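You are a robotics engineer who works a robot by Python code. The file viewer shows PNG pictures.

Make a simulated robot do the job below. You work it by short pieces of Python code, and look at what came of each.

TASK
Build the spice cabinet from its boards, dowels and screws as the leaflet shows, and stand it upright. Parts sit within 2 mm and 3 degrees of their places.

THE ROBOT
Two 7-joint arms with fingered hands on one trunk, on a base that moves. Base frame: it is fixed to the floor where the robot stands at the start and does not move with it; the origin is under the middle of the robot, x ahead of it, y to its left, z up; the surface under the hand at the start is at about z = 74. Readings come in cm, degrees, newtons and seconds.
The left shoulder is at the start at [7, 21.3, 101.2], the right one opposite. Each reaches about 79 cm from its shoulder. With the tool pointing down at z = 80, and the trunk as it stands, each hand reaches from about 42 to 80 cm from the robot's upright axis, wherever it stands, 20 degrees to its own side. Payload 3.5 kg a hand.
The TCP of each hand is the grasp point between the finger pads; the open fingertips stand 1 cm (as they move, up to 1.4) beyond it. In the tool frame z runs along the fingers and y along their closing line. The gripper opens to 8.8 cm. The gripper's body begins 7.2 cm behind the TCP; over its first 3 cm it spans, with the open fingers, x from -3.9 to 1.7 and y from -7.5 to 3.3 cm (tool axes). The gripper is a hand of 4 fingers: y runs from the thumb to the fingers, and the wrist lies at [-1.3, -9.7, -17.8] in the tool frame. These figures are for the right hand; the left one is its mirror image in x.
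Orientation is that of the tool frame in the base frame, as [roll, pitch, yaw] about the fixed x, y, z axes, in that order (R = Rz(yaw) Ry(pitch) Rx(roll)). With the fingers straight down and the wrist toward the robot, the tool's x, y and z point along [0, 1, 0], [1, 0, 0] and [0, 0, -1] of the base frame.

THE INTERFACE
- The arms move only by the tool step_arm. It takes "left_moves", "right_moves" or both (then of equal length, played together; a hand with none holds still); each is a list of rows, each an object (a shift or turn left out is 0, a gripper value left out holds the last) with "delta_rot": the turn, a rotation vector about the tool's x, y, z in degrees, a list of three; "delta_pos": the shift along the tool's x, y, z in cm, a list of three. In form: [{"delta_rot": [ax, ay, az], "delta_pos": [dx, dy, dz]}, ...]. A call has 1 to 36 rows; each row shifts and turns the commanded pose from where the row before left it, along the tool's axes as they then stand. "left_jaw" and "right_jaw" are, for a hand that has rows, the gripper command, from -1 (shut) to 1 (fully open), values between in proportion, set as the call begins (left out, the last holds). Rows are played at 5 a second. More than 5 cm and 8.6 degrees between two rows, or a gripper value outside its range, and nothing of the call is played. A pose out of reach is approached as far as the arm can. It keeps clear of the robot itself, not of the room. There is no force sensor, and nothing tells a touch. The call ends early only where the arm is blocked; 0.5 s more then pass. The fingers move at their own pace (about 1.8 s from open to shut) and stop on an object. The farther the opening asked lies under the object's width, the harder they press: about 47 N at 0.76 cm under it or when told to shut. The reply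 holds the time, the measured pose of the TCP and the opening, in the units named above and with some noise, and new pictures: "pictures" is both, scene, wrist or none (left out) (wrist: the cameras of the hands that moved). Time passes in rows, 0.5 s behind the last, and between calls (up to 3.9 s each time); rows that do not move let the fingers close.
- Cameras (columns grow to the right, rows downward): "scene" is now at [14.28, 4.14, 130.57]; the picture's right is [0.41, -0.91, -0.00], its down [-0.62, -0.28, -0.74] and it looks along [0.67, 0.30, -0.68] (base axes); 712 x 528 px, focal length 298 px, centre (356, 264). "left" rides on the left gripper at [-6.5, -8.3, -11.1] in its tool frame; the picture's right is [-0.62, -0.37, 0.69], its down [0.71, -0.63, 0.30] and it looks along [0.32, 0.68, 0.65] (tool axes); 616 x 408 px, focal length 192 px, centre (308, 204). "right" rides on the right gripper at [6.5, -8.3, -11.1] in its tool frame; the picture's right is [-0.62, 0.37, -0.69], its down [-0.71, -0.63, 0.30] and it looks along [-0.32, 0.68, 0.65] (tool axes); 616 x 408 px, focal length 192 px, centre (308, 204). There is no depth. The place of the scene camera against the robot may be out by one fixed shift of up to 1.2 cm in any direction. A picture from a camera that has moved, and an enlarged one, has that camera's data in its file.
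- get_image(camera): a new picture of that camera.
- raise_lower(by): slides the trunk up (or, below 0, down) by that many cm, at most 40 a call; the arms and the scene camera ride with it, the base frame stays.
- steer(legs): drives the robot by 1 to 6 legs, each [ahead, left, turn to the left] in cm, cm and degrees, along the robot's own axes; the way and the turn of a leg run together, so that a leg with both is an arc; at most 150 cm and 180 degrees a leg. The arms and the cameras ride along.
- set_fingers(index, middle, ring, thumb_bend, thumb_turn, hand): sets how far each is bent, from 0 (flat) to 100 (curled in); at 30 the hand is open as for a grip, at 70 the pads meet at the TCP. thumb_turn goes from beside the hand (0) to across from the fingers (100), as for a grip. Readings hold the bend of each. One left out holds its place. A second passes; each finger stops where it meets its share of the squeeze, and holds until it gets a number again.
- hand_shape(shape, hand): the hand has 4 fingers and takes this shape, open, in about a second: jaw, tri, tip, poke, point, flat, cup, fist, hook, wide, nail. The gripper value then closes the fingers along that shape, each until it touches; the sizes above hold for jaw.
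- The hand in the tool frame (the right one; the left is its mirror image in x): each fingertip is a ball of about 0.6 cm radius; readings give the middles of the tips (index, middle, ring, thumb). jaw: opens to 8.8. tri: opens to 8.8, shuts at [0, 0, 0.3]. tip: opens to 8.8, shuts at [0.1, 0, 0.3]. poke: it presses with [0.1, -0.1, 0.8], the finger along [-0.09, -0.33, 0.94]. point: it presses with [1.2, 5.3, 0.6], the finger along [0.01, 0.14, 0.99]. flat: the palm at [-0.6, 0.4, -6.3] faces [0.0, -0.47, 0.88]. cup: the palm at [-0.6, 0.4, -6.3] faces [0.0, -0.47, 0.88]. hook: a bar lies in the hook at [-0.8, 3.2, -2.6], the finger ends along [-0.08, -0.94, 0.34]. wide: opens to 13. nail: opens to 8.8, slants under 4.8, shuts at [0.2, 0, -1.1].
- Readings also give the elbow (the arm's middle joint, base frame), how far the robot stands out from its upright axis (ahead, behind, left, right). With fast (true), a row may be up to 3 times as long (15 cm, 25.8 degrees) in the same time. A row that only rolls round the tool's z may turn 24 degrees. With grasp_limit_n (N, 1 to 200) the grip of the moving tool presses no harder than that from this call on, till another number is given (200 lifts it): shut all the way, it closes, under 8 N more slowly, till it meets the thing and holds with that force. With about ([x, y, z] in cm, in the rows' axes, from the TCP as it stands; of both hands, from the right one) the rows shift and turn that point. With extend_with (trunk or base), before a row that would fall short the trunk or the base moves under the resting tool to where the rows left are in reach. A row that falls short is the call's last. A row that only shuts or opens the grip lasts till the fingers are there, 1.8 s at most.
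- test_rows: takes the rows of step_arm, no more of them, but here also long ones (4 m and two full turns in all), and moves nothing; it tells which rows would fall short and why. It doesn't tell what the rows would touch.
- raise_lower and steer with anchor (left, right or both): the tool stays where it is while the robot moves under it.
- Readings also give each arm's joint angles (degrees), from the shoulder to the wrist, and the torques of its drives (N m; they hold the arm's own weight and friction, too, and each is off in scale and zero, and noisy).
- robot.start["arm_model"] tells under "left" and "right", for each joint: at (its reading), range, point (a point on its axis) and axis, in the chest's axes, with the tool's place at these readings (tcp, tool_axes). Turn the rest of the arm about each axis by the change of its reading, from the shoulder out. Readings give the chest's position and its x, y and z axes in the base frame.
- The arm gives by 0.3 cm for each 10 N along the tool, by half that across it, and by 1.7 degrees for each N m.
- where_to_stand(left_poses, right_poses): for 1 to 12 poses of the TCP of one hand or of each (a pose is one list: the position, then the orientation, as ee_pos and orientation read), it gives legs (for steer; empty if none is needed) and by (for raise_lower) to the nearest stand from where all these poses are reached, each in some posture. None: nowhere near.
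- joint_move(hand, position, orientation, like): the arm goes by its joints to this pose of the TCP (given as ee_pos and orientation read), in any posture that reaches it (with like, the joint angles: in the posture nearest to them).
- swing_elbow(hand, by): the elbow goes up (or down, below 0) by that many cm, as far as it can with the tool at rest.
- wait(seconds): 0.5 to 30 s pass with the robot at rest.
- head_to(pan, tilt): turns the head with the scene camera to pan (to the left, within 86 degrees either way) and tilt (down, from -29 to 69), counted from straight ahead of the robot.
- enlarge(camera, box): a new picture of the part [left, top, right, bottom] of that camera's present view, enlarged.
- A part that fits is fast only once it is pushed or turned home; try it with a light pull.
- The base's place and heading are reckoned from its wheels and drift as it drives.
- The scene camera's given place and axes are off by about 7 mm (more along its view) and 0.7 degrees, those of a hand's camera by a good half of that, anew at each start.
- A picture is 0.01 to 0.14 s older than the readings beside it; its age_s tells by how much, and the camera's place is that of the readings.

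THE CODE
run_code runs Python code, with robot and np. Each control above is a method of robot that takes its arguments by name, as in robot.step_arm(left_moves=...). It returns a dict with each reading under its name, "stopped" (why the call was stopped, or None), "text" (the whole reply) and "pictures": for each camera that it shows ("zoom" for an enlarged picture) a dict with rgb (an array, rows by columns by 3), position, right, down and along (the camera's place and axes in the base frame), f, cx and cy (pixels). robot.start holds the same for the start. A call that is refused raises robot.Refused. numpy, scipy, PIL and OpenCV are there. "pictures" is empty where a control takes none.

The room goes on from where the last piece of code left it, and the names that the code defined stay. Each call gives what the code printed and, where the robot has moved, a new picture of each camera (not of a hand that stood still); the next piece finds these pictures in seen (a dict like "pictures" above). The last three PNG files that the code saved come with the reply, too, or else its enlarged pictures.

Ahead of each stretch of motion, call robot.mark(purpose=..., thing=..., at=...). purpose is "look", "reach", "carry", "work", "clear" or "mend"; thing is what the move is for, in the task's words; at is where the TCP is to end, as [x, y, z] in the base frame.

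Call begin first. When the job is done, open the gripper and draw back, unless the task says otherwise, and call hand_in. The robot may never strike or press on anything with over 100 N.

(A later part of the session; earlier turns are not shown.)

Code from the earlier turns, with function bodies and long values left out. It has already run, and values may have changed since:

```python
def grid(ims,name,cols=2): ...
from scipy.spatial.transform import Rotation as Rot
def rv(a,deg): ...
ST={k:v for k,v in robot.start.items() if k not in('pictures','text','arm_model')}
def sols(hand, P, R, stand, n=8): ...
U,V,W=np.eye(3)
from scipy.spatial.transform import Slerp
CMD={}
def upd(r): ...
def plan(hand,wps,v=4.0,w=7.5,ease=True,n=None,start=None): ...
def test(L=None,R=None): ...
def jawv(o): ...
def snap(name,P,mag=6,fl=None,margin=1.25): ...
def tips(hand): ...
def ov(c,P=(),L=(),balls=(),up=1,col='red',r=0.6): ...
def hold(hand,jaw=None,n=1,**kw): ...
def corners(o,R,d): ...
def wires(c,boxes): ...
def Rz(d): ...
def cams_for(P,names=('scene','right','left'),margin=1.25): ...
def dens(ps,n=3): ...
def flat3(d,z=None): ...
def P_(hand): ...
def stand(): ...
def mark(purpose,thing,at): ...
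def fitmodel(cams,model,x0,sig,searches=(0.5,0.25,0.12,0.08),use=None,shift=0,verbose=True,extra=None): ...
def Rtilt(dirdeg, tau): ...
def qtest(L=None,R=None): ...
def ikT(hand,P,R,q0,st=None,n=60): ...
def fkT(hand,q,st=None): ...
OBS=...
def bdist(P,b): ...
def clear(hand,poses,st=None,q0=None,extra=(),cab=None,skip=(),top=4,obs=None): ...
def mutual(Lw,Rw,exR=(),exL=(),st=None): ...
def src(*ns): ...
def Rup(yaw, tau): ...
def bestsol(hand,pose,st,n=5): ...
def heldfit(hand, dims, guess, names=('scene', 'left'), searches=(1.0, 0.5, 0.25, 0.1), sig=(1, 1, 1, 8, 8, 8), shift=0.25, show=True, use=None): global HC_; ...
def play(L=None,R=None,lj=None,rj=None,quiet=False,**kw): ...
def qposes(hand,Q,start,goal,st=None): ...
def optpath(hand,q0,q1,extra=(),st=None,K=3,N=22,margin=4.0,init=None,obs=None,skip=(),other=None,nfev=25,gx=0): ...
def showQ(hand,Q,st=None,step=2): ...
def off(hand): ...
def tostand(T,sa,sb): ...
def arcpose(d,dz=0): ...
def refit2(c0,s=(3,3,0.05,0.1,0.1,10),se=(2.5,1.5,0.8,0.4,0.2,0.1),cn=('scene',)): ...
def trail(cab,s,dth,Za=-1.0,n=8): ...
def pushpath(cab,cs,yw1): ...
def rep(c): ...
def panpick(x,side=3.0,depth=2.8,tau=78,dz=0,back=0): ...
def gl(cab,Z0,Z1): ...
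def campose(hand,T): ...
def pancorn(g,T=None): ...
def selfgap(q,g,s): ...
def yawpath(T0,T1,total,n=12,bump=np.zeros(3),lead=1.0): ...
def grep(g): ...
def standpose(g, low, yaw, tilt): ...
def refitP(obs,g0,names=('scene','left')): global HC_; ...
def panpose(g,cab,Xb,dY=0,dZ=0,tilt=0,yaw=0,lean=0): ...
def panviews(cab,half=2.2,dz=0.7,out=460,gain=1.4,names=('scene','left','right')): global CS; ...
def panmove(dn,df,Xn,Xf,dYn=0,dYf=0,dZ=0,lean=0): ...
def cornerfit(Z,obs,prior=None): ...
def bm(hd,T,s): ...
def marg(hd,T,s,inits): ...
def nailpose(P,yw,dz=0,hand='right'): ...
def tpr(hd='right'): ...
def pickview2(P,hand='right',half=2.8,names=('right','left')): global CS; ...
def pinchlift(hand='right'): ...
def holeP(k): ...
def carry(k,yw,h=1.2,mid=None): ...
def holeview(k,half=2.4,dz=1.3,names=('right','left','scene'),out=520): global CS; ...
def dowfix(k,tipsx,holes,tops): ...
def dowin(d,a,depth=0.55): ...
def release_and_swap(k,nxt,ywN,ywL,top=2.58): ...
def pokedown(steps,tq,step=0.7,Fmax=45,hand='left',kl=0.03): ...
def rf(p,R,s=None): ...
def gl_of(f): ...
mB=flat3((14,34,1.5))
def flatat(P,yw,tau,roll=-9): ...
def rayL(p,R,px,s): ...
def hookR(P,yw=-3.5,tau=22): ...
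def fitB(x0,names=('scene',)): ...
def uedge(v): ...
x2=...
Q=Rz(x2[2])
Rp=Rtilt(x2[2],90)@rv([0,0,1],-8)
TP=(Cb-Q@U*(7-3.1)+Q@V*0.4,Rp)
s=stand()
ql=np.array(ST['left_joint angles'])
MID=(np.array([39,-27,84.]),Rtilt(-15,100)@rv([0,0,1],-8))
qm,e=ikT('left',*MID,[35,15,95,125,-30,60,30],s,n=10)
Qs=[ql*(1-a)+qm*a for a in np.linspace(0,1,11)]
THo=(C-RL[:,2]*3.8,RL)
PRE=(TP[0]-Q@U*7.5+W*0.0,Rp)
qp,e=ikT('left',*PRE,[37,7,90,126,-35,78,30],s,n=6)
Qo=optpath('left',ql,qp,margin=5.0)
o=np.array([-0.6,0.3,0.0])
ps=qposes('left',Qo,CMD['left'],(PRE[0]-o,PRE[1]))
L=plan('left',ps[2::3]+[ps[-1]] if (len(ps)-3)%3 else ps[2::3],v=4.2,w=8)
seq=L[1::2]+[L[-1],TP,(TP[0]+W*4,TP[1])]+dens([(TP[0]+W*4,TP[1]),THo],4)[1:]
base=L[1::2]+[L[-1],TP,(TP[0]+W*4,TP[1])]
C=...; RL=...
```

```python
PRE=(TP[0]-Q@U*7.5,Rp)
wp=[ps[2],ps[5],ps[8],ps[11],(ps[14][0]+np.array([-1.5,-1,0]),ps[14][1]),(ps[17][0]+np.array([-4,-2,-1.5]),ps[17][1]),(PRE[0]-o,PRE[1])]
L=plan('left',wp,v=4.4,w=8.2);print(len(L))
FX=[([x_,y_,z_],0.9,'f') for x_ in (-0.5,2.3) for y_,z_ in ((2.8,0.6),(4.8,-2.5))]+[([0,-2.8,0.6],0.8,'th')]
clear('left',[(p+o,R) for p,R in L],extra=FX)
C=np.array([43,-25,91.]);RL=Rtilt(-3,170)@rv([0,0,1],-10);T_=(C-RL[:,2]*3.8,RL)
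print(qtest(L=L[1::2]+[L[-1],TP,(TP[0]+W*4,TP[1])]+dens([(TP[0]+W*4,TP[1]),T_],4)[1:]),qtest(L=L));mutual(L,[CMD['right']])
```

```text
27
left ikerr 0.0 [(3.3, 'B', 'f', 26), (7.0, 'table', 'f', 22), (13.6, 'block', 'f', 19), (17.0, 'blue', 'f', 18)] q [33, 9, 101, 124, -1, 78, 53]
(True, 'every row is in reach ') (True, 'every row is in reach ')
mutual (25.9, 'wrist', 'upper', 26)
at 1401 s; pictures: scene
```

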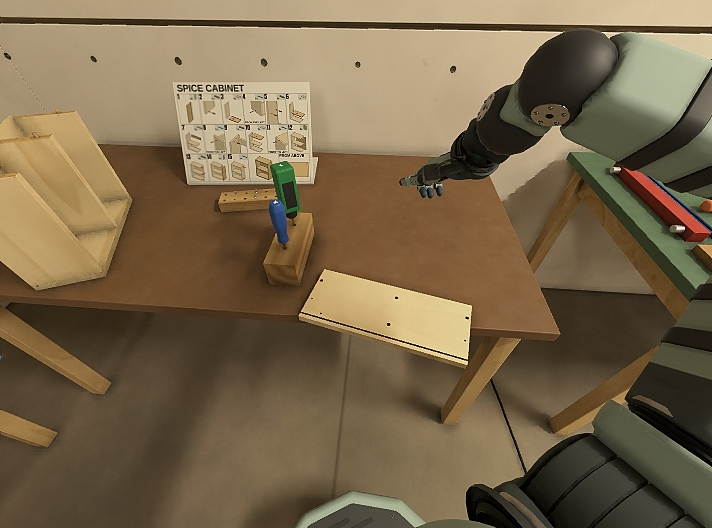

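```python
mark('reach','right side',TP[0])
upd(robot.hand_shape(shape='jaw',hand='left'))
play(L=L,lj=jawv(4.0),grasp_limit_n=200);tpr('left');print(tips('left').round(2));print(P_('left')[0]-PRE[0])
x2=fitB(x2,('scene','right'))
```

```text
left at [ 44.31 -36.28  75.22] dev [-0.15  0.24  0.39] rot [ 0.  -0.3  0.4] open 3.91 q [33, 8, 100, 124, -9, 79, 47]
1408.5 3.91 [[-0.48, 2.67, 0.42], [0.93, 2.54, 0.37], [2.27, 2.69, 0.03], [-0.01, -2.78, 0.3]] [52.0, 52.0, 51.0, 52.0, 100.0]
[[ 44.76 -36.26  72.51]
 [ 44.42 -37.6   72.83]
 [ 43.81 -38.85  72.87]
 [ 44.67 -35.95  77.97]]
[ 0.45 -0.06  0.39]
fit [ 54.61 -39.04 -12.28] n 369 inl 362 edges 11 sd [0.02 0.08 0.04] shift [-0.07 -0.29 -0.09 -0.56]
at 1408 s; pictures: scene, left, a.png
```

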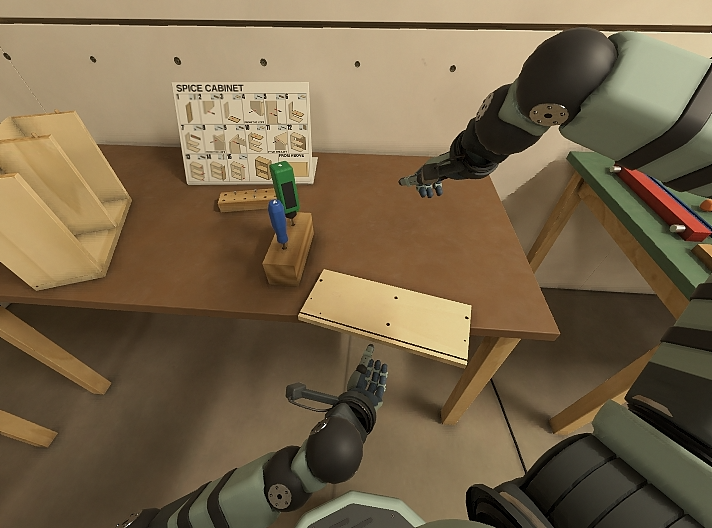

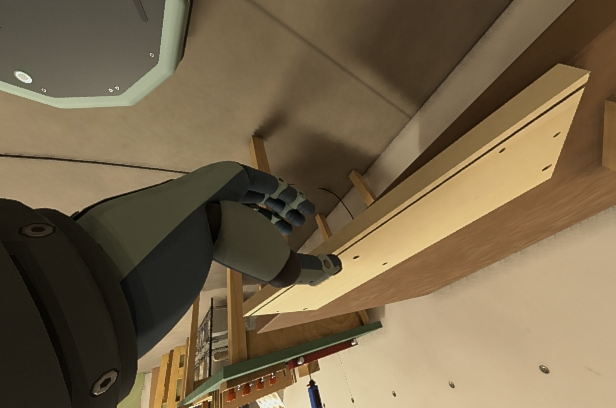

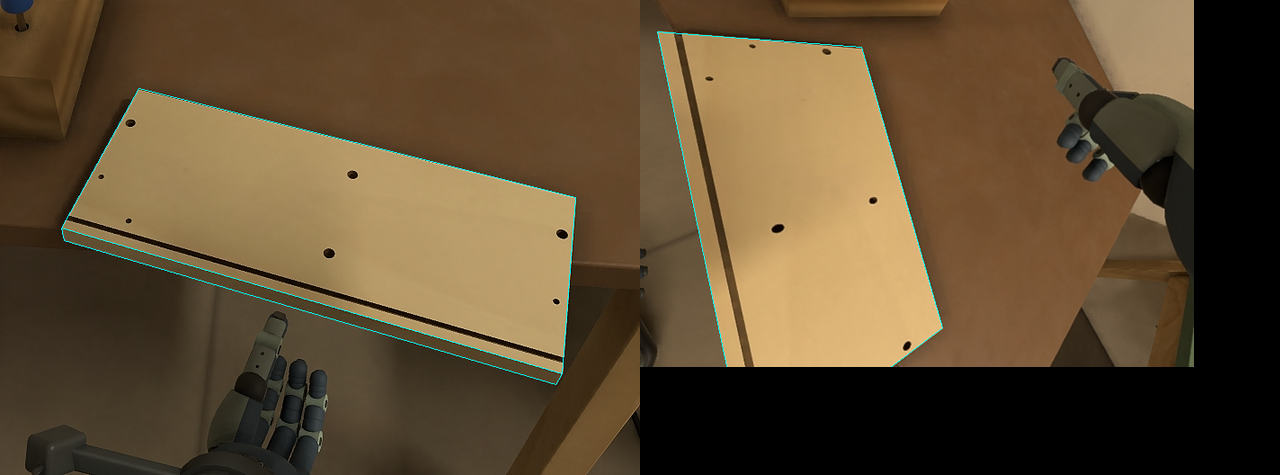

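```python
m=lambda x:flat3((14,34,1.5),z=74.08+x[3])(x[:3])
cs=cams_for(corners(*mB(x2)[0]),('left',));xl=fitmodel(cs,m,np.r_[x2,0],(1,1,2,1),(1.0,0.5,0.25,0.1));
tp=tips('left');P=tp.mean(0)+np.array([2,0,0])
cs+=[snap(n,np.array([P+a*5 for a in (U,-U,V,-V,W,-W)])) for n in ('left','scene')]
grid([ov(c,L=wires(c,m(xl)),balls=tp) for c in cs],'a.png',3)
```

```text
fit [ 54.56 -38.47 -12.     0.35] n 211 inl 186 edges 7 sd [0.02 0.02 0.12 0.01] shift
at 1408 s; pictures: none, as the robot has not moved
```

View /tmp/a.png

```text
The path /tmp/a.png does not exist. Please provide a valid path.
```

```python
grid([ov(c,L=wires(c,m(xl)),balls=tp) for c in cs],'c.png',3)
```

```text
at 1408 s; pictures: none, as the robot has not moved
```

```python
grid([ov(c,L=wires(c,m(xl)),balls=tp) for c in cs],'c.png',2)
```

```text
at 1408 s; pictures: c.png
```

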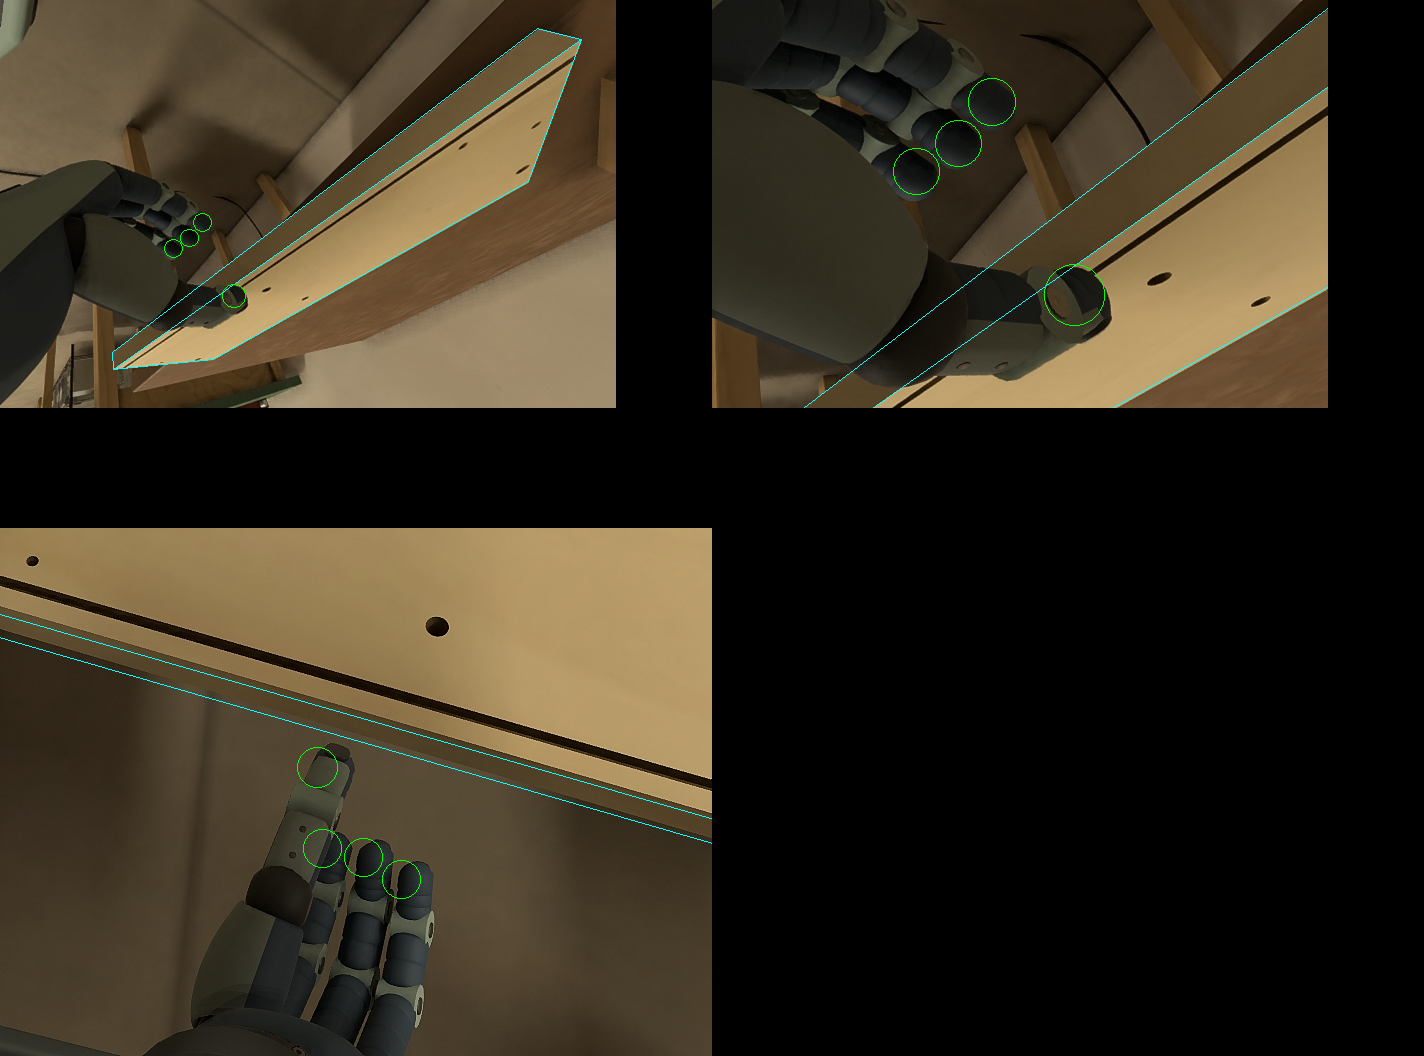

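```python
Q=Rz(xl[2]);Cb=np.r_[xl[:2],74.83+xl[3]]
Rp=Rtilt(xl[2],90)@rv([0,0,1],-8);TP=(Cb-Q@U*(7-3.15)+Q@V*0.4,Rp);o=off('left');print(o,TP[0])
play(L=plan('left',[(TP[0]-o,Rp)],v=2.2));print(P_('left')[0]-TP[0]);print(tips('left').round(2))
x3=fitB(x2,('scene',))
```

```text
[-0.15  0.24  0.39] [ 50.87 -37.28  75.18]
left at [ 50.88 -37.1   75.25] dev [-0.15  0.42  0.46] rot [-0.5 -0.2  0.6] open 3.91 q [26, -3, 115, 110, 0, 73, 38]
[0.   0.18 0.07]
[[ 51.32 -37.1   72.54]
 [ 50.99 -38.44  72.88]
 [ 50.39 -39.69  72.92]
 [ 51.24 -36.74  78.  ]]
fit [ 55.28 -39.01 -10.64] n 107 inl 45 edges 5 sd [0.02 0.02 0.11] shift
at 1410 s; pictures: scene, left, a.png
```

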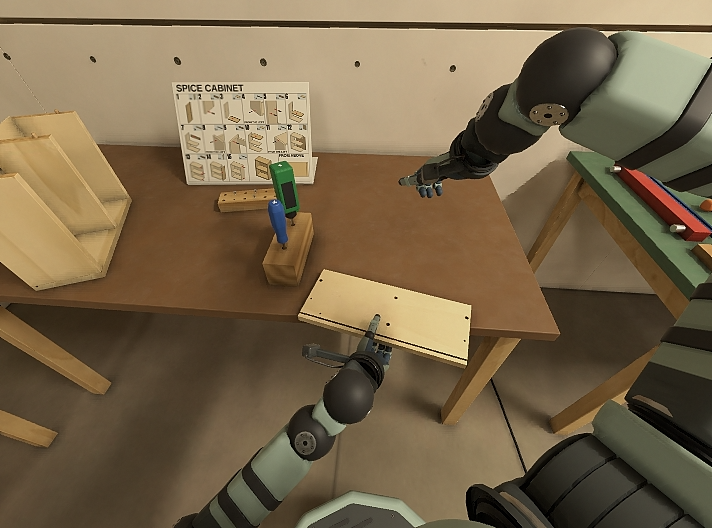

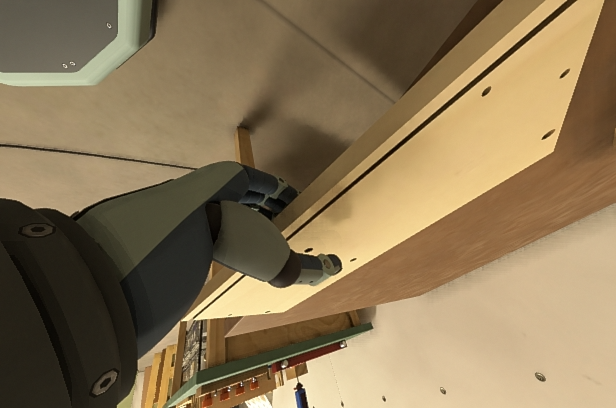

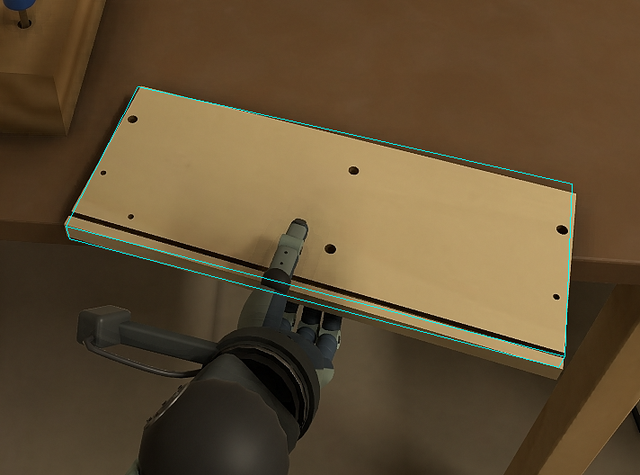

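```python
C=np.array([43,-25,91.]);RL=Rtilt(-5,170)@rv([0,0,1],-10);T_=(C-RL[:,2]*3.8,RL);p,R=CMD['left']
print(qtest(L=[(p+W*4,R)]+dens([(p+W*4,R),T_],6)[1:]))
hold('left',-1,n=5,quiet=True);tpr('left')
mark('carry','right side',T_[0])
p,R=CMD['left'];play(L=plan('left',[(p+W*3.5,R)],v=1.5));tpr('left')
Rb0=Rz(xl[2]);pL,RLm=P_('left');gB0=(TP[1].T@(Cb-TP[0]),TP[1].T@Rb0)
gB=heldfit('left',(14,34,1.5),gB0,names=('scene','left','right'),searches=(1.5,1.0,0.5,0.25,0.1))
```

```text
(True, 'every row is in reach ')
1412.5 0.99 [[-0.56, 1.47, 0.34], [0.9, 1.77, 0.28], [2.28, 1.93, 0.01], [0.0, -0.46, 0.23]] [63.0, 61.0, 59.0, 70.0, 100.0]
left at [ 50.9  -37.16  78.79] dev [-0.13  0.36  0.5 ] rot [-0.1 -0.4  0.6] open 0.99 q [26, -7, 119, 112, 3, 79, 36]
1413.7 0.99 [[-0.56, 1.68, 0.29], [0.72, 1.6, 0.31], [2.27, 1.47, -0.02], [-0.39, -0.51, 0.18]] [61.0, 62.0, 63.0, 70.0, 98.0]
fit [ 54.95 -38.7   79.75  -1.54   0.04  -0.59] n 109 inl 60 edges 12 sd [0.06 0.15 0.08 0.24 0.2  0.13] shift [ 0.06 -0.06  0.1  -0.49  0.04 -0.08]
in hand [ 0.84 -0.82  4.28] [ 0.2  0.6 -1.5]
at 1414 s; pictures: scene, left, a.png
```

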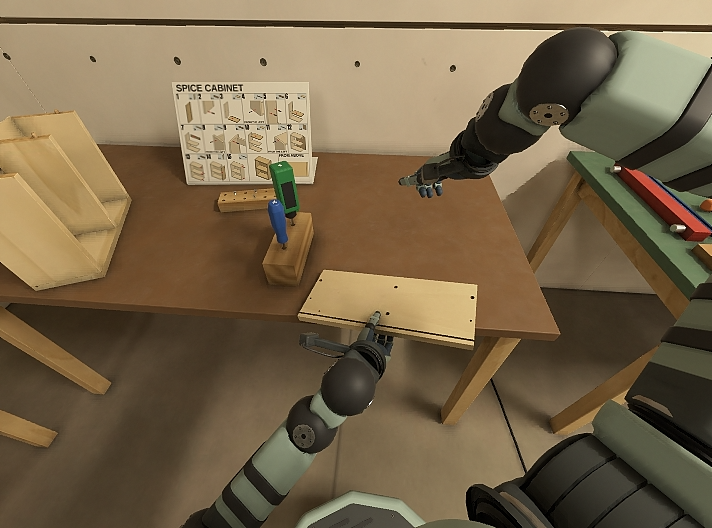

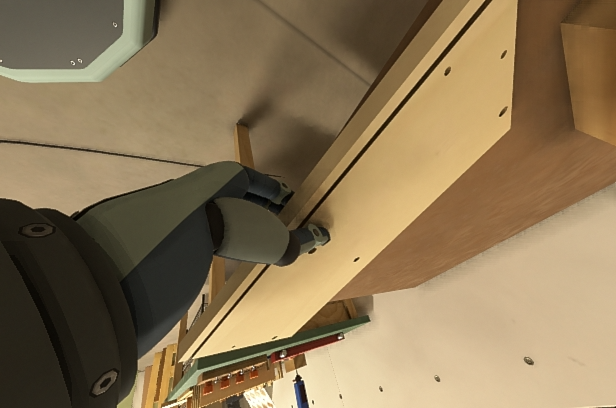

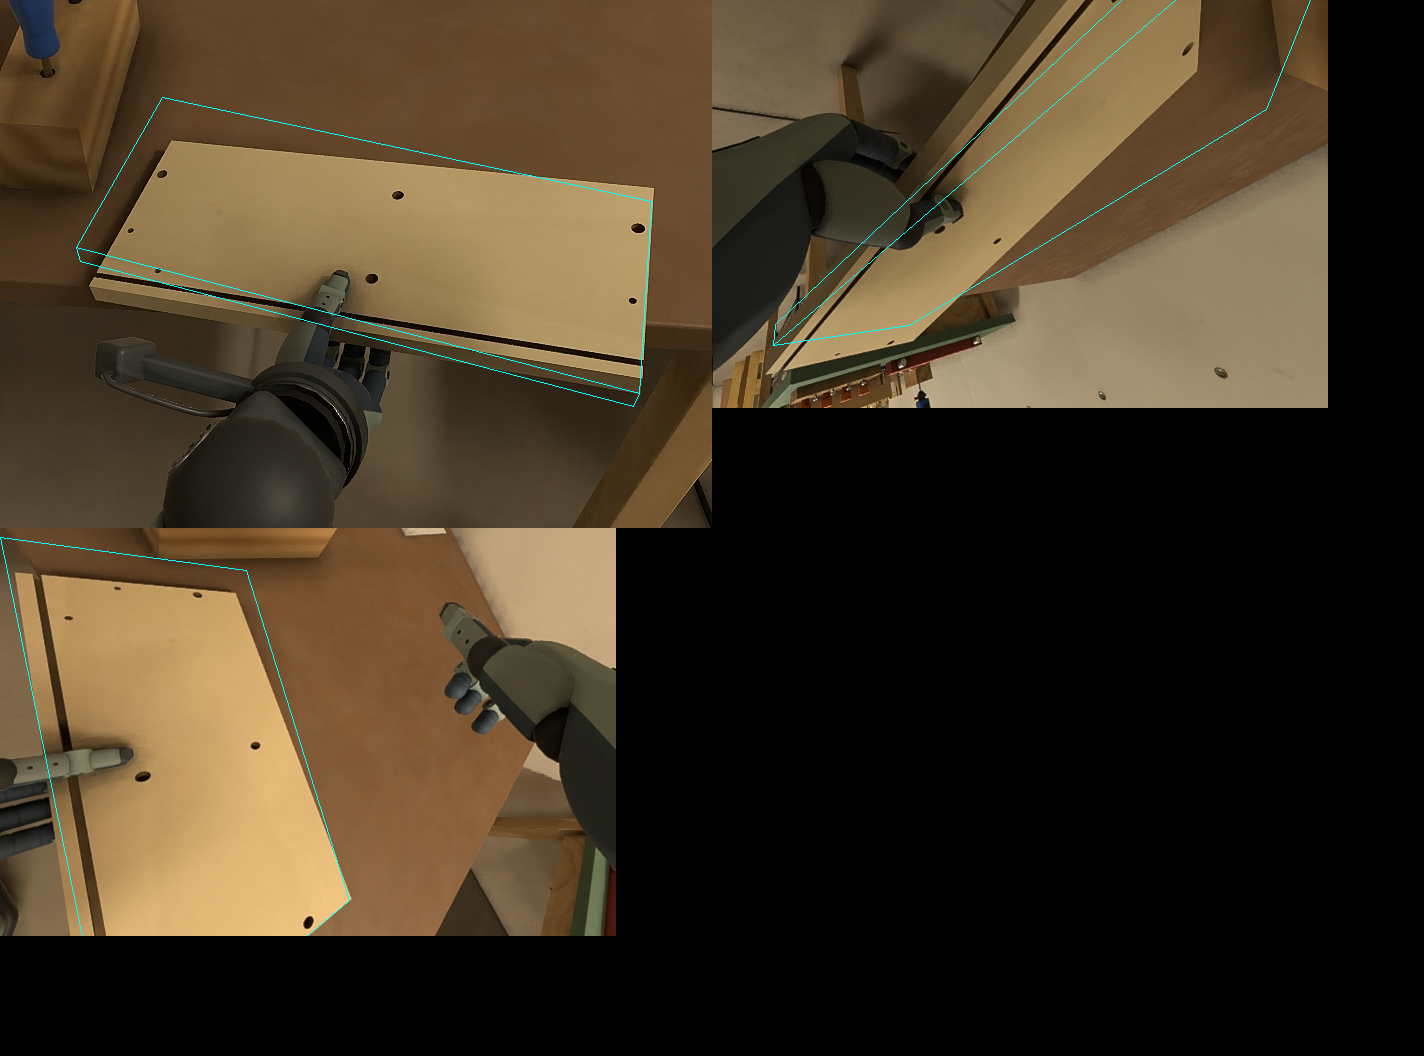

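```python
p,R=CMD['left'];R1=R@rv([0,0,1],21);T1_=(p+W*4.5-Q@U*1.5,R1)
for yh in (-5,5):
  for rl in (13,20):
    C=np.array([43,-25,91.]);RL=Rtilt(yh,170)@rv([0,0,1],rl);T_=(C-RL[:,2]*3.8,RL);RR=Rup(yh,-10)@rv([0,0,1],-15)
    print(yh,rl,qtest(L=[T1_]+dens([T1_,T_],6)[1:]),bm('left',T_,s),bm('right',(C-RR[:,2]*3.8,RR),s))
play(L=plan('left',[T1_],v=2,w=6));tpr('left');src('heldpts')
```

```text
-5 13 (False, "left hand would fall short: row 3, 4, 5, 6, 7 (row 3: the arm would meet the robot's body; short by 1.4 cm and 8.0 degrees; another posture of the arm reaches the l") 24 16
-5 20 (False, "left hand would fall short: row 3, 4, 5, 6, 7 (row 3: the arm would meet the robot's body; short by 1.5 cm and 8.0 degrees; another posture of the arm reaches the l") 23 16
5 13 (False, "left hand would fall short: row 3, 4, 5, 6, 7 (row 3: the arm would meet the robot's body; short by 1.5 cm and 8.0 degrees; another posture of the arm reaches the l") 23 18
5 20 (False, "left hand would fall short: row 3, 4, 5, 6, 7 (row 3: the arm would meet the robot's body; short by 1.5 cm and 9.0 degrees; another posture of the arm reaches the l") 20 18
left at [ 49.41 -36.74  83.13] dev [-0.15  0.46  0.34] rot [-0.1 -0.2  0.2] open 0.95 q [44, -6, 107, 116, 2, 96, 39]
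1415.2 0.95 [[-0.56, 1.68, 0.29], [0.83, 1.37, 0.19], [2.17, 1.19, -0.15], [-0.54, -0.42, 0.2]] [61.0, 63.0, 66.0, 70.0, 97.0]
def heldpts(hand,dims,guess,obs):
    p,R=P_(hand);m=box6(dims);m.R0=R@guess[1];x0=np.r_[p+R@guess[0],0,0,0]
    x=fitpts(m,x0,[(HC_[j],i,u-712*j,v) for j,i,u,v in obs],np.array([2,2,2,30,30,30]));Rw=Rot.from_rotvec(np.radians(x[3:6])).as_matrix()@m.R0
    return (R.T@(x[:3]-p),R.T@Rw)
at 1415 s; pictures: scene, left
```

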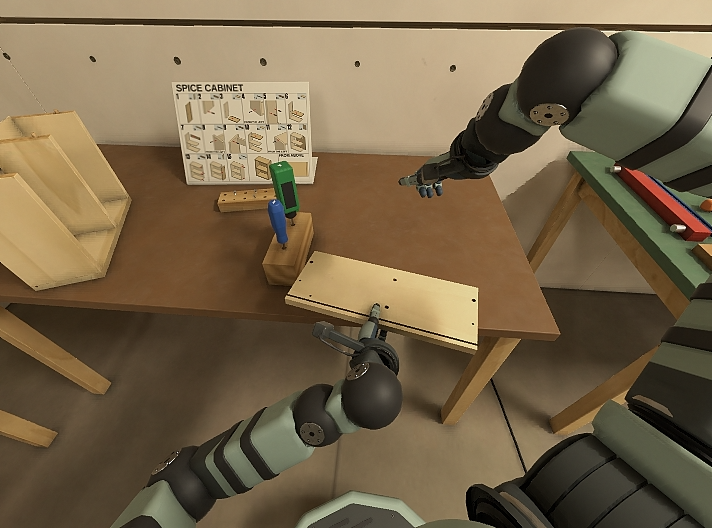

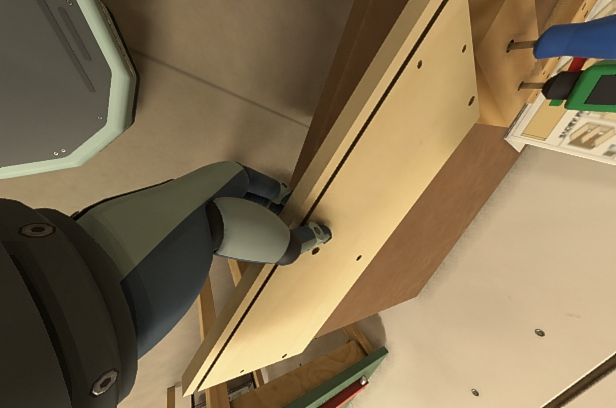

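```python
g=(gB0[0]+np.array([0,0.5,0]),rv([0,0,1],-19)@gB0[1]);g=(rv([0,0,1],-19)@g[0],g[1])
gB=heldfit('left',(14,34,1.5),g,names=('scene','left','right'),searches=(1.5,1.0,0.5,0.25,0.1));print(gB[1].round(2))
```

```text
fit [ 53.49 -38.02  82.89   0.03   4.49   1.89] n 312 inl 216 edges 14 sd [0.08 0.08 0.07 0.19 0.21 0.19] shift [ 0.09  0.16  0.04 -0.09 -0.19 -0.05]
in hand [0.46 0.16 4.25] [-4.7 -0.9 -0.9]
[[-0.01 -0.98 -0.21]
 [ 0.08  0.2  -0.98]
 [ 1.   -0.03  0.08]]
at 1415 s; pictures: a.png
```

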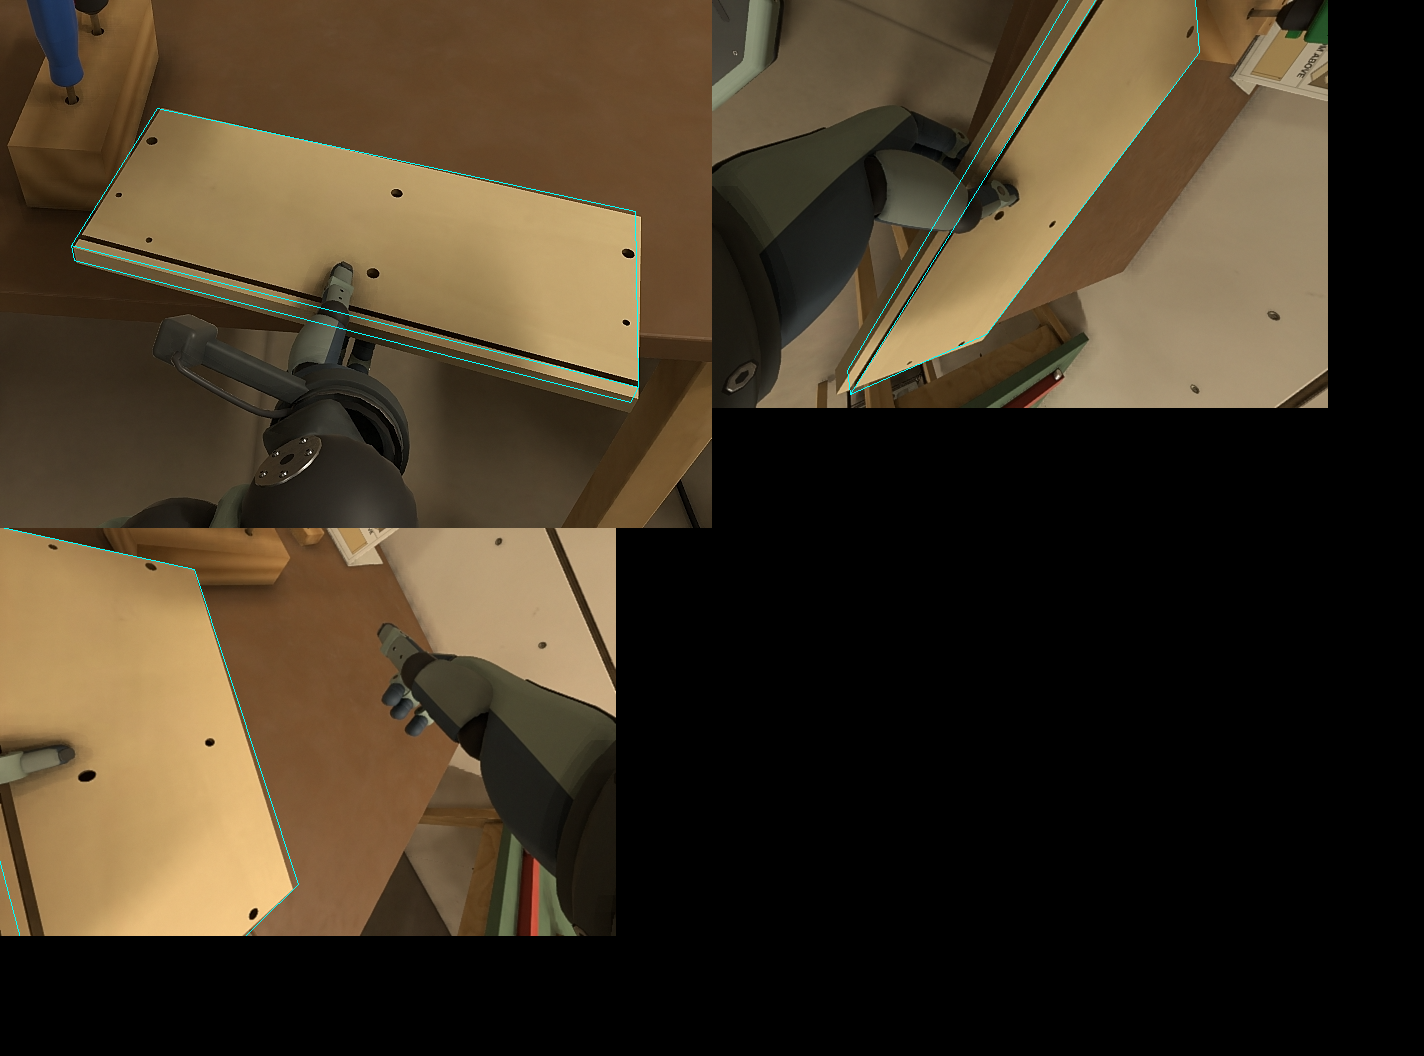

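```python
gB=heldfit('left',(14,34,1.5),(gB[0]+np.array([0.2,0.1,-0.5]),gB[1]),names=('scene','left','right'),searches=(0.35,0.2,0.1));print(gB[1].round(2))
def Bpose(yh,ta): # board frame: x toward front edge, y toward top end, z inner normal
    d=Rz(yh)@U;t_=np.radians(ta);x_=d*np.sin(t_)-W*np.cos(t_);y_=Rz(yh)@V;return np.c_[x_,y_,np.cross(x_,y_)]
def handfor(C,Rb,g): R=Rb@g[1].T;return (np.array(C,float)-R@g[0],R)
ql=np.array(ST['left_joint angles']);s=stand()
T_=handfor((43,-25,91),Bpose(0,168),gB);sl=sols('left',*T_,s);print(sl)
q1=sl[0][1]
for a in np.linspace(0,1,7):
    q=ql*(1-a)+q1*a;p,R,J=fkT('left',q,s);Rb=R@gB[1];print(q.round().astype(int).tolist(),(p+R@gB[0]).round(),'front',Rb[:,0].round(2),'long',Rb[:,1].round(2),'el',J[3].round(),'wr',J[5].round())
```

```text
fit [ 52.91 -37.64  82.7   -0.35  -1.22  -0.9 ] n 460 inl 409 edges 16 sd [0.05 0.05 0.05 0.13 0.17 0.11] shift [ 0.52 -0.3   0.06  0.29  0.08  0.07]
in hand [0.25 0.4  3.61] [ 1.4  0.6 -0.1]
[[-0.   -0.98 -0.21]
 [ 0.06  0.21 -0.98]
 [ 1.   -0.02  0.06]]
[(24, array([ 16.,   6., 104.,  98., -60., -27.,   1.]), array([  8., -13.,  70.]))]
[44, -6, 107, 116, 2, 96, 39] [ 52. -38.  83.] front [ 0.98 -0.19 -0.05] long [0.19 0.98 0.02] el [ 22. -13.  78.] wr [ 31. -37.  92.]
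[40, -4, 106, 113, -8, 76, 33] [ 54. -41.  83.] front [ 0.95 -0.3   0.11] long [ 0.32  0.93 -0.16] el [ 20. -12.  76.] wr [ 32. -35.  90.]
[35, -2, 106, 110, -18, 55, 27] [ 56. -41.  86.] front [ 0.9  -0.29  0.33] long [ 0.39  0.88 -0.26] el [ 18. -12.  74.] wr [ 33. -34.  87.]
[30, 0, 105, 107, -29, 35, 20] [ 56. -38.  88.] front [ 0.8  -0.2   0.56] long [ 0.41  0.87 -0.28] el [ 16. -12.  73.] wr [ 34. -32.  83.]
[25, 2, 105, 104, -39, 14, 14] [ 54. -33.  90.] front [ 0.65 -0.07  0.76] long [ 0.36  0.91 -0.22] el [ 13. -12.  72.] wr [ 33. -31.  79.]
[21, 4, 104, 101, -50, -6, 7] [ 50. -28.  91.] front [0.44 0.01 0.9 ] long [ 0.22  0.97 -0.12] el [ 11. -12.  71.] wr [ 32. -29.  75.]
[16, 6, 104, 98, -60, -27, 1] [ 43. -25.  91.] front [ 0.2  -0.    0.98] long [0.01 1.   0.  ] el [  8. -13.  70.] wr [ 30. -28.  71.]
at 1415 s; pictures: a.png
```

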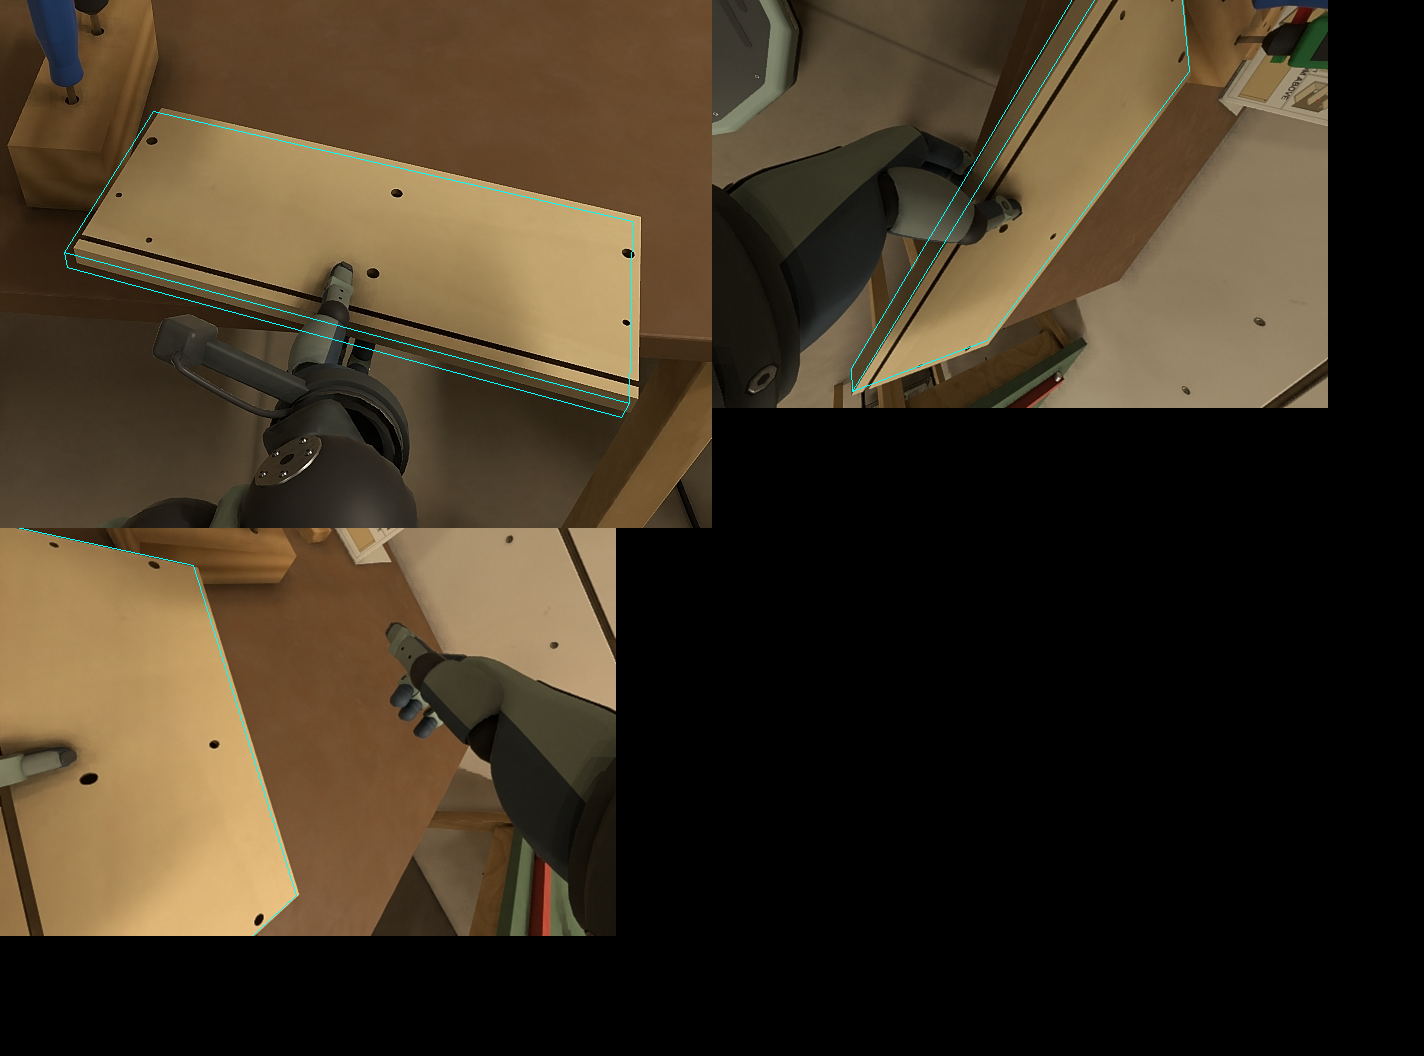

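```python
def Bx(g): return [(g[0]+g[1]@np.array([a,b,0]),1.0,'B') for a in (-7,7) for b in (-17,-8,0,8,17)]
OBS.pop('B',None)
T_=handfor((42,-26,91),Bpose(-3,168),gB);q1=sols('left',*T_,s)[0][1];print(q1)
Qo=optpath('left',ql,q1,extra=Bx(gB),margin=7.0,K=2,N=16)
for q in Qo[::2]:
    p,R,J=fkT('left',q,s);Rb=R@gB[1];print(q.round().astype(int).tolist(),(p+R@gB[0]).round(),'front',Rb[:,0].round(2),'long',Rb[:,1].round(2),'el',J[3].round(),'wr',J[5].round())
o=off('left');ps=qposes('left',Qo,CMD['left'],(T_[0]-o,T_[1]));L=plan('left',ps[2::3],v=3,w=6);print(len(L));clear('left',L,extra=Bx(gB));test(L=L);mutual(L,[CMD['right']],exL=Bx(gB))
```

```text
[ 16.   8. 102. 100. -60. -27.   1.]
cost 27.6 [[63, -1, 99, 109, -25, 71, 19], [58, 18, 87, 116, -55, 34, 8]]
[44, -6, 107, 116, 2, 96, 39] [ 52. -38.  83.] front [ 0.98 -0.19 -0.05] long [0.19 0.98 0.02] el [ 22. -13.  78.] wr [ 31. -37.  92.]
[53, -6, 105, 111, -8, 87, 30] [ 56. -39.  89.] front [ 0.95 -0.27  0.13] long [0.26 0.96 0.09] el [ 25. -11.  81.] wr [ 33. -36.  94.]
[61, -4, 102, 109, -19, 76, 22] [ 58. -39.  95.] front [ 0.89 -0.33  0.31] long [0.28 0.94 0.18] el [26. -9. 84.] wr [ 35. -35.  96.]
[65, 2, 96, 111, -32, 65, 16] [ 58. -36.  99.] front [ 0.81 -0.36  0.47] long [0.27 0.93 0.25] el [25. -6. 86.] wr [ 36. -31.  95.]
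[64, 12, 90, 115, -45, 51, 11] [ 57. -31.  99.] front [ 0.72 -0.35  0.6 ] long [0.25 0.94 0.25] el [23. -2. 85.] wr [ 35. -26.  92.]
[58, 18, 87, 116, -55, 34, 8] [ 54. -27.  98.] front [ 0.61 -0.29  0.74] long [0.22 0.95 0.2 ] el [19. -0. 82.] wr [ 33. -23.  87.]
[44, 17, 90, 113, -60, 12, 5] [ 50. -26.  97.] front [ 0.45 -0.2   0.87] long [0.19 0.97 0.13] el [16. -2. 77.] wr [ 32. -23.  81.]
[26, 12, 98, 105, -60, -14, 2] [ 45. -25.  93.] front [ 0.28 -0.08  0.96] long [0.11 0.99 0.05] el [11. -8. 72.] wr [ 31. -26.  75.]
17
left ikerr 0.0 [(4.9, 'block', 'B', 0), (5.8, 'blue', 'B', 0), (7.0, 'drv', 'B', 2), (8.1, 'table', 'hand', 0)] q [15, 7, 101, 99, -60, -28, 1]
test: every row is in reach
mutual (-1.5, 'B', 'hand', 6)
at 1415 s; pictures: scene
```

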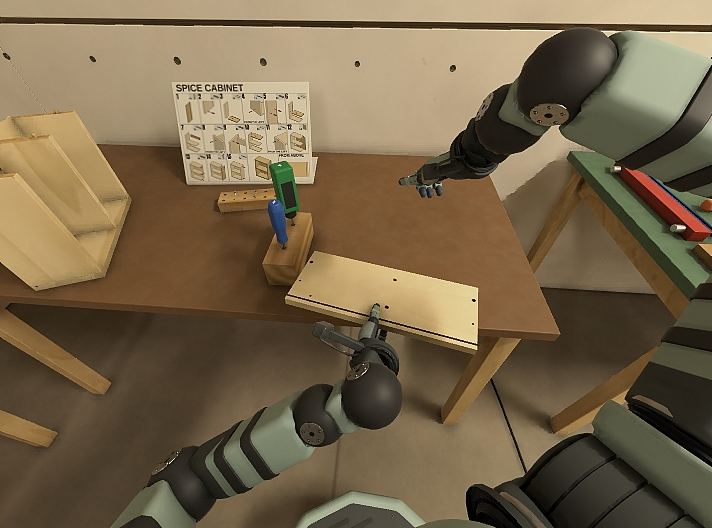

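```python
Ch=np.array([42.5,-26,91]);Rbh=Bpose(-3,168)
gR0=(np.array([-2.1,0.1,3.7]),rv([0,0,1],12)@np.c_[[0,0,-1],[1,0,0],[0,-1,0]])
TG=handfor(Ch,Rbh,gR0);TGp=(TG[0]-TG[1][:,2]*8.5,TG[1]);print(TG[0],bestsol('right',TG,s),bestsol('right',TGp,s))
o=off('left');f_=lambda C,yh,ta:(lambda T:(T[0]-o,T[1]))(handfor(C,Bpose(yh,ta),gB))
for v1,v2 in [(((53,-37,86.5),-19,106),((50,-32,90),-15,136)),(((54,-37,88),-22,108),((51,-31,92),-18,138))]:
    L=plan('left',[f_(*v1),f_(*v2),f_(Ch,-3,168)],v=2.5,w=6);print(len(L));clear('left',L,extra=Bx(gB));print(qtest(L=L))
    if qtest(L=L)[0]: break
oR=off('right');p,R=CMD['right']
Rr=plan('right',[(p+np.array([-1,2,9]),R),(TGp[0]-oR+np.array([6,-6,5]),Slerp([0,1],Rot.from_matrix([R,TG[1]]))(0.7).as_matrix()),(TGp[0]-oR,TG[1])],n=len(L)+3);clear('right',Rr);print(qtest(R=Rr));mutual(L,Rr,exL=Bx(gB))
```

```text
[ 42.85 -23.98  94.73] (17, [153, 11, 64, 111, 66, -30, 24]) (8, [162, 7, 58, 95, 69, -43, 9])
16
left ikerr 11.7 [(2.4, 'blue', 'B', 7), (4.0, 'block', 'B', 0), (7.7, 'drv', 'B', 4), (7.7, 'table', 'B', 0)] q [93, -22, 25, 104, 12, 114, 162]
(True, 'every row is in reach ')
right ikerr 0.0 [(20.6, 'blue', 'hand', 18), (24.3, 'table', 'tcp', 0), (25.3, 'drv', 'hand', 16), (27.1, 'block', 'tcp', 18)] q [163, 7, 58, 95, 69, -45, 8]
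(True, 'every row is in reach ')
mutual (4.8, 'B', 'tcp', 18)
at 1415 s; pictures: scene
```

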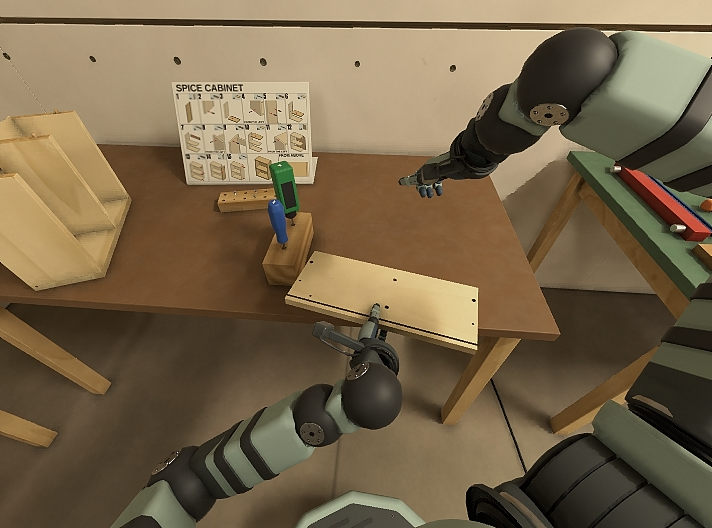

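```python
for Ch,yh,ta in (((42.5,-26,87),-3,168),((42.5,-27,87),0,175),((41,-28,86),2,172)):
    Rbh=Bpose(yh,ta);TG=handfor(Ch,Rbh,gR0);TGp=(TG[0]-TG[1][:,2]*7.5,TG[1]);print(Ch,bm('right',TG,s),bm('right',TGp,s),bm('left',handfor(Ch,Rbh,gB),s))
    for v1,v2 in [(((52,-38.5,85.5),-19,106),((48,-34,87.5),-14,137)),(((52.5,-39,86),-22,108),((49,-35,88),-17,138))]:
        L=plan('left',[f_(*v1),f_(*v2),f_(Ch,yh,ta)],v=2.5,w=6);print('  ',qtest(L=L),min((bdist(np.array([p+R@e[0] for e in Bx(gB)]),OBS['blue']).min()).round(1) for p,R in L))
```

```text
(42.5, -26, 87) 20 14 24
   (True, 'every row is in reach ') 6.2
   (True, 'every row is in reach ') 6.3
(42.5, -27, 87) 17 12 19
   (True, 'every row is in reach ') 6.2
   (True, 'every row is in reach ') 6.2
(41, -28, 86) 18 13 20
   (True, 'every row is in reach ') 6.1
   (True, 'every row is in reach ') 6.2
at 1415 s; pictures: scene
```

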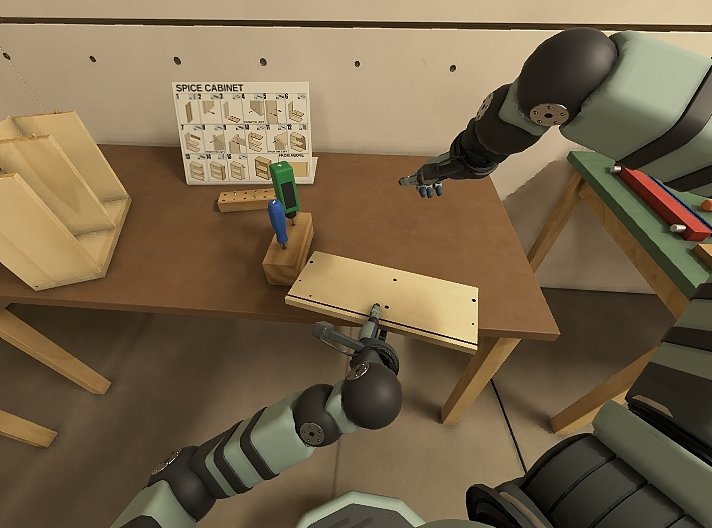

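```python
Ch=np.array([42.5,-26,87.]);Rbh=Bpose(-3,168);TG=handfor(Ch,Rbh,gR0);TGp=(TG[0]-TG[1][:,2]*8,TG[1])
L=plan('left',[f_((52,-38.5,85.5),-19,106),f_((48,-34,87.5),-14,137),f_(Ch,-3,168)],v=2.5,w=5.5)
p,R=CMD['right']
Rr=plan('right',[(p+np.array([-2,2,5]),R),(TGp[0]-oR+np.array([6,-6,5]),Slerp([0,1],Rot.from_matrix([R,TG[1]]))(0.7).as_matrix()),(TGp[0]-oR,TG[1])],n=len(L)+2)
Lp=L+[L[-1]]*2;mutual(Lp,Rr,exL=Bx(gB))
mark('carry','right side',L[-1][0])
if test(Lp,Rr):
    upd(robot.hand_shape(shape='jaw',hand='right'))
    play(L=Lp,R=Rr,rj=jawv(4.5));tpr('left');tpr('right')
    gB=heldfit('left',(14,34,1.5),gB,names=('scene','left','right'),searches=(0.7,0.35,0.2,0.1));print(gB[1].round(2))
```

```text
mutual (4.3, 'B', 'tcp', 18)
test: every row is in reach
left at [ 41.41 -26.12  83.51] dev [-0.27  0.07  0.35] rot [-0.2 -0.2  0.5] open 0.9 q [17, 5, 97, 88, -70, -30, 10]
right at [ 44.69 -23.91  98.73] dev [ 0.45  0.39 -0.66] rot [-0.2  0.6 -0. ] open 4.5 q [155, 11, 64, 103, 72, -35, 15]
1421.6 0.9 [[-0.56, 1.68, 0.29], [1.0, 1.43, 0.18], [2.26, 1.25, -0.06], [-0.37, -0.51, 0.12]] [61.0, 63.0, 65.0, 70.0, 96.0]
1421.6 4.5 [[0.52, 2.93, 0.25], [-0.93, 2.91, 0.34], [-2.28, 2.9, -0.03], [0.0, -2.94, 0.21]] [49.0, 49.0, 49.0, 50.0, 100.0]
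fit [ 42.13 -27.3   87.83   1.95  -2.55   1.37] n 430 inl 371 edges 15 sd [0.03 0.09 0.05 0.1  0.09 0.06] shift [-0.53 -0.19 -0.36 -0.15  0.08 -0.08]
in hand [ 1.09 -0.11  4.4 ] [2.8 1.3 1.7]
[[ 0.02 -0.98 -0.18]
 [ 0.01  0.18 -0.98]
 [ 1.    0.02  0.01]]
at 1422 s; pictures: scene, right, left, a.png
```

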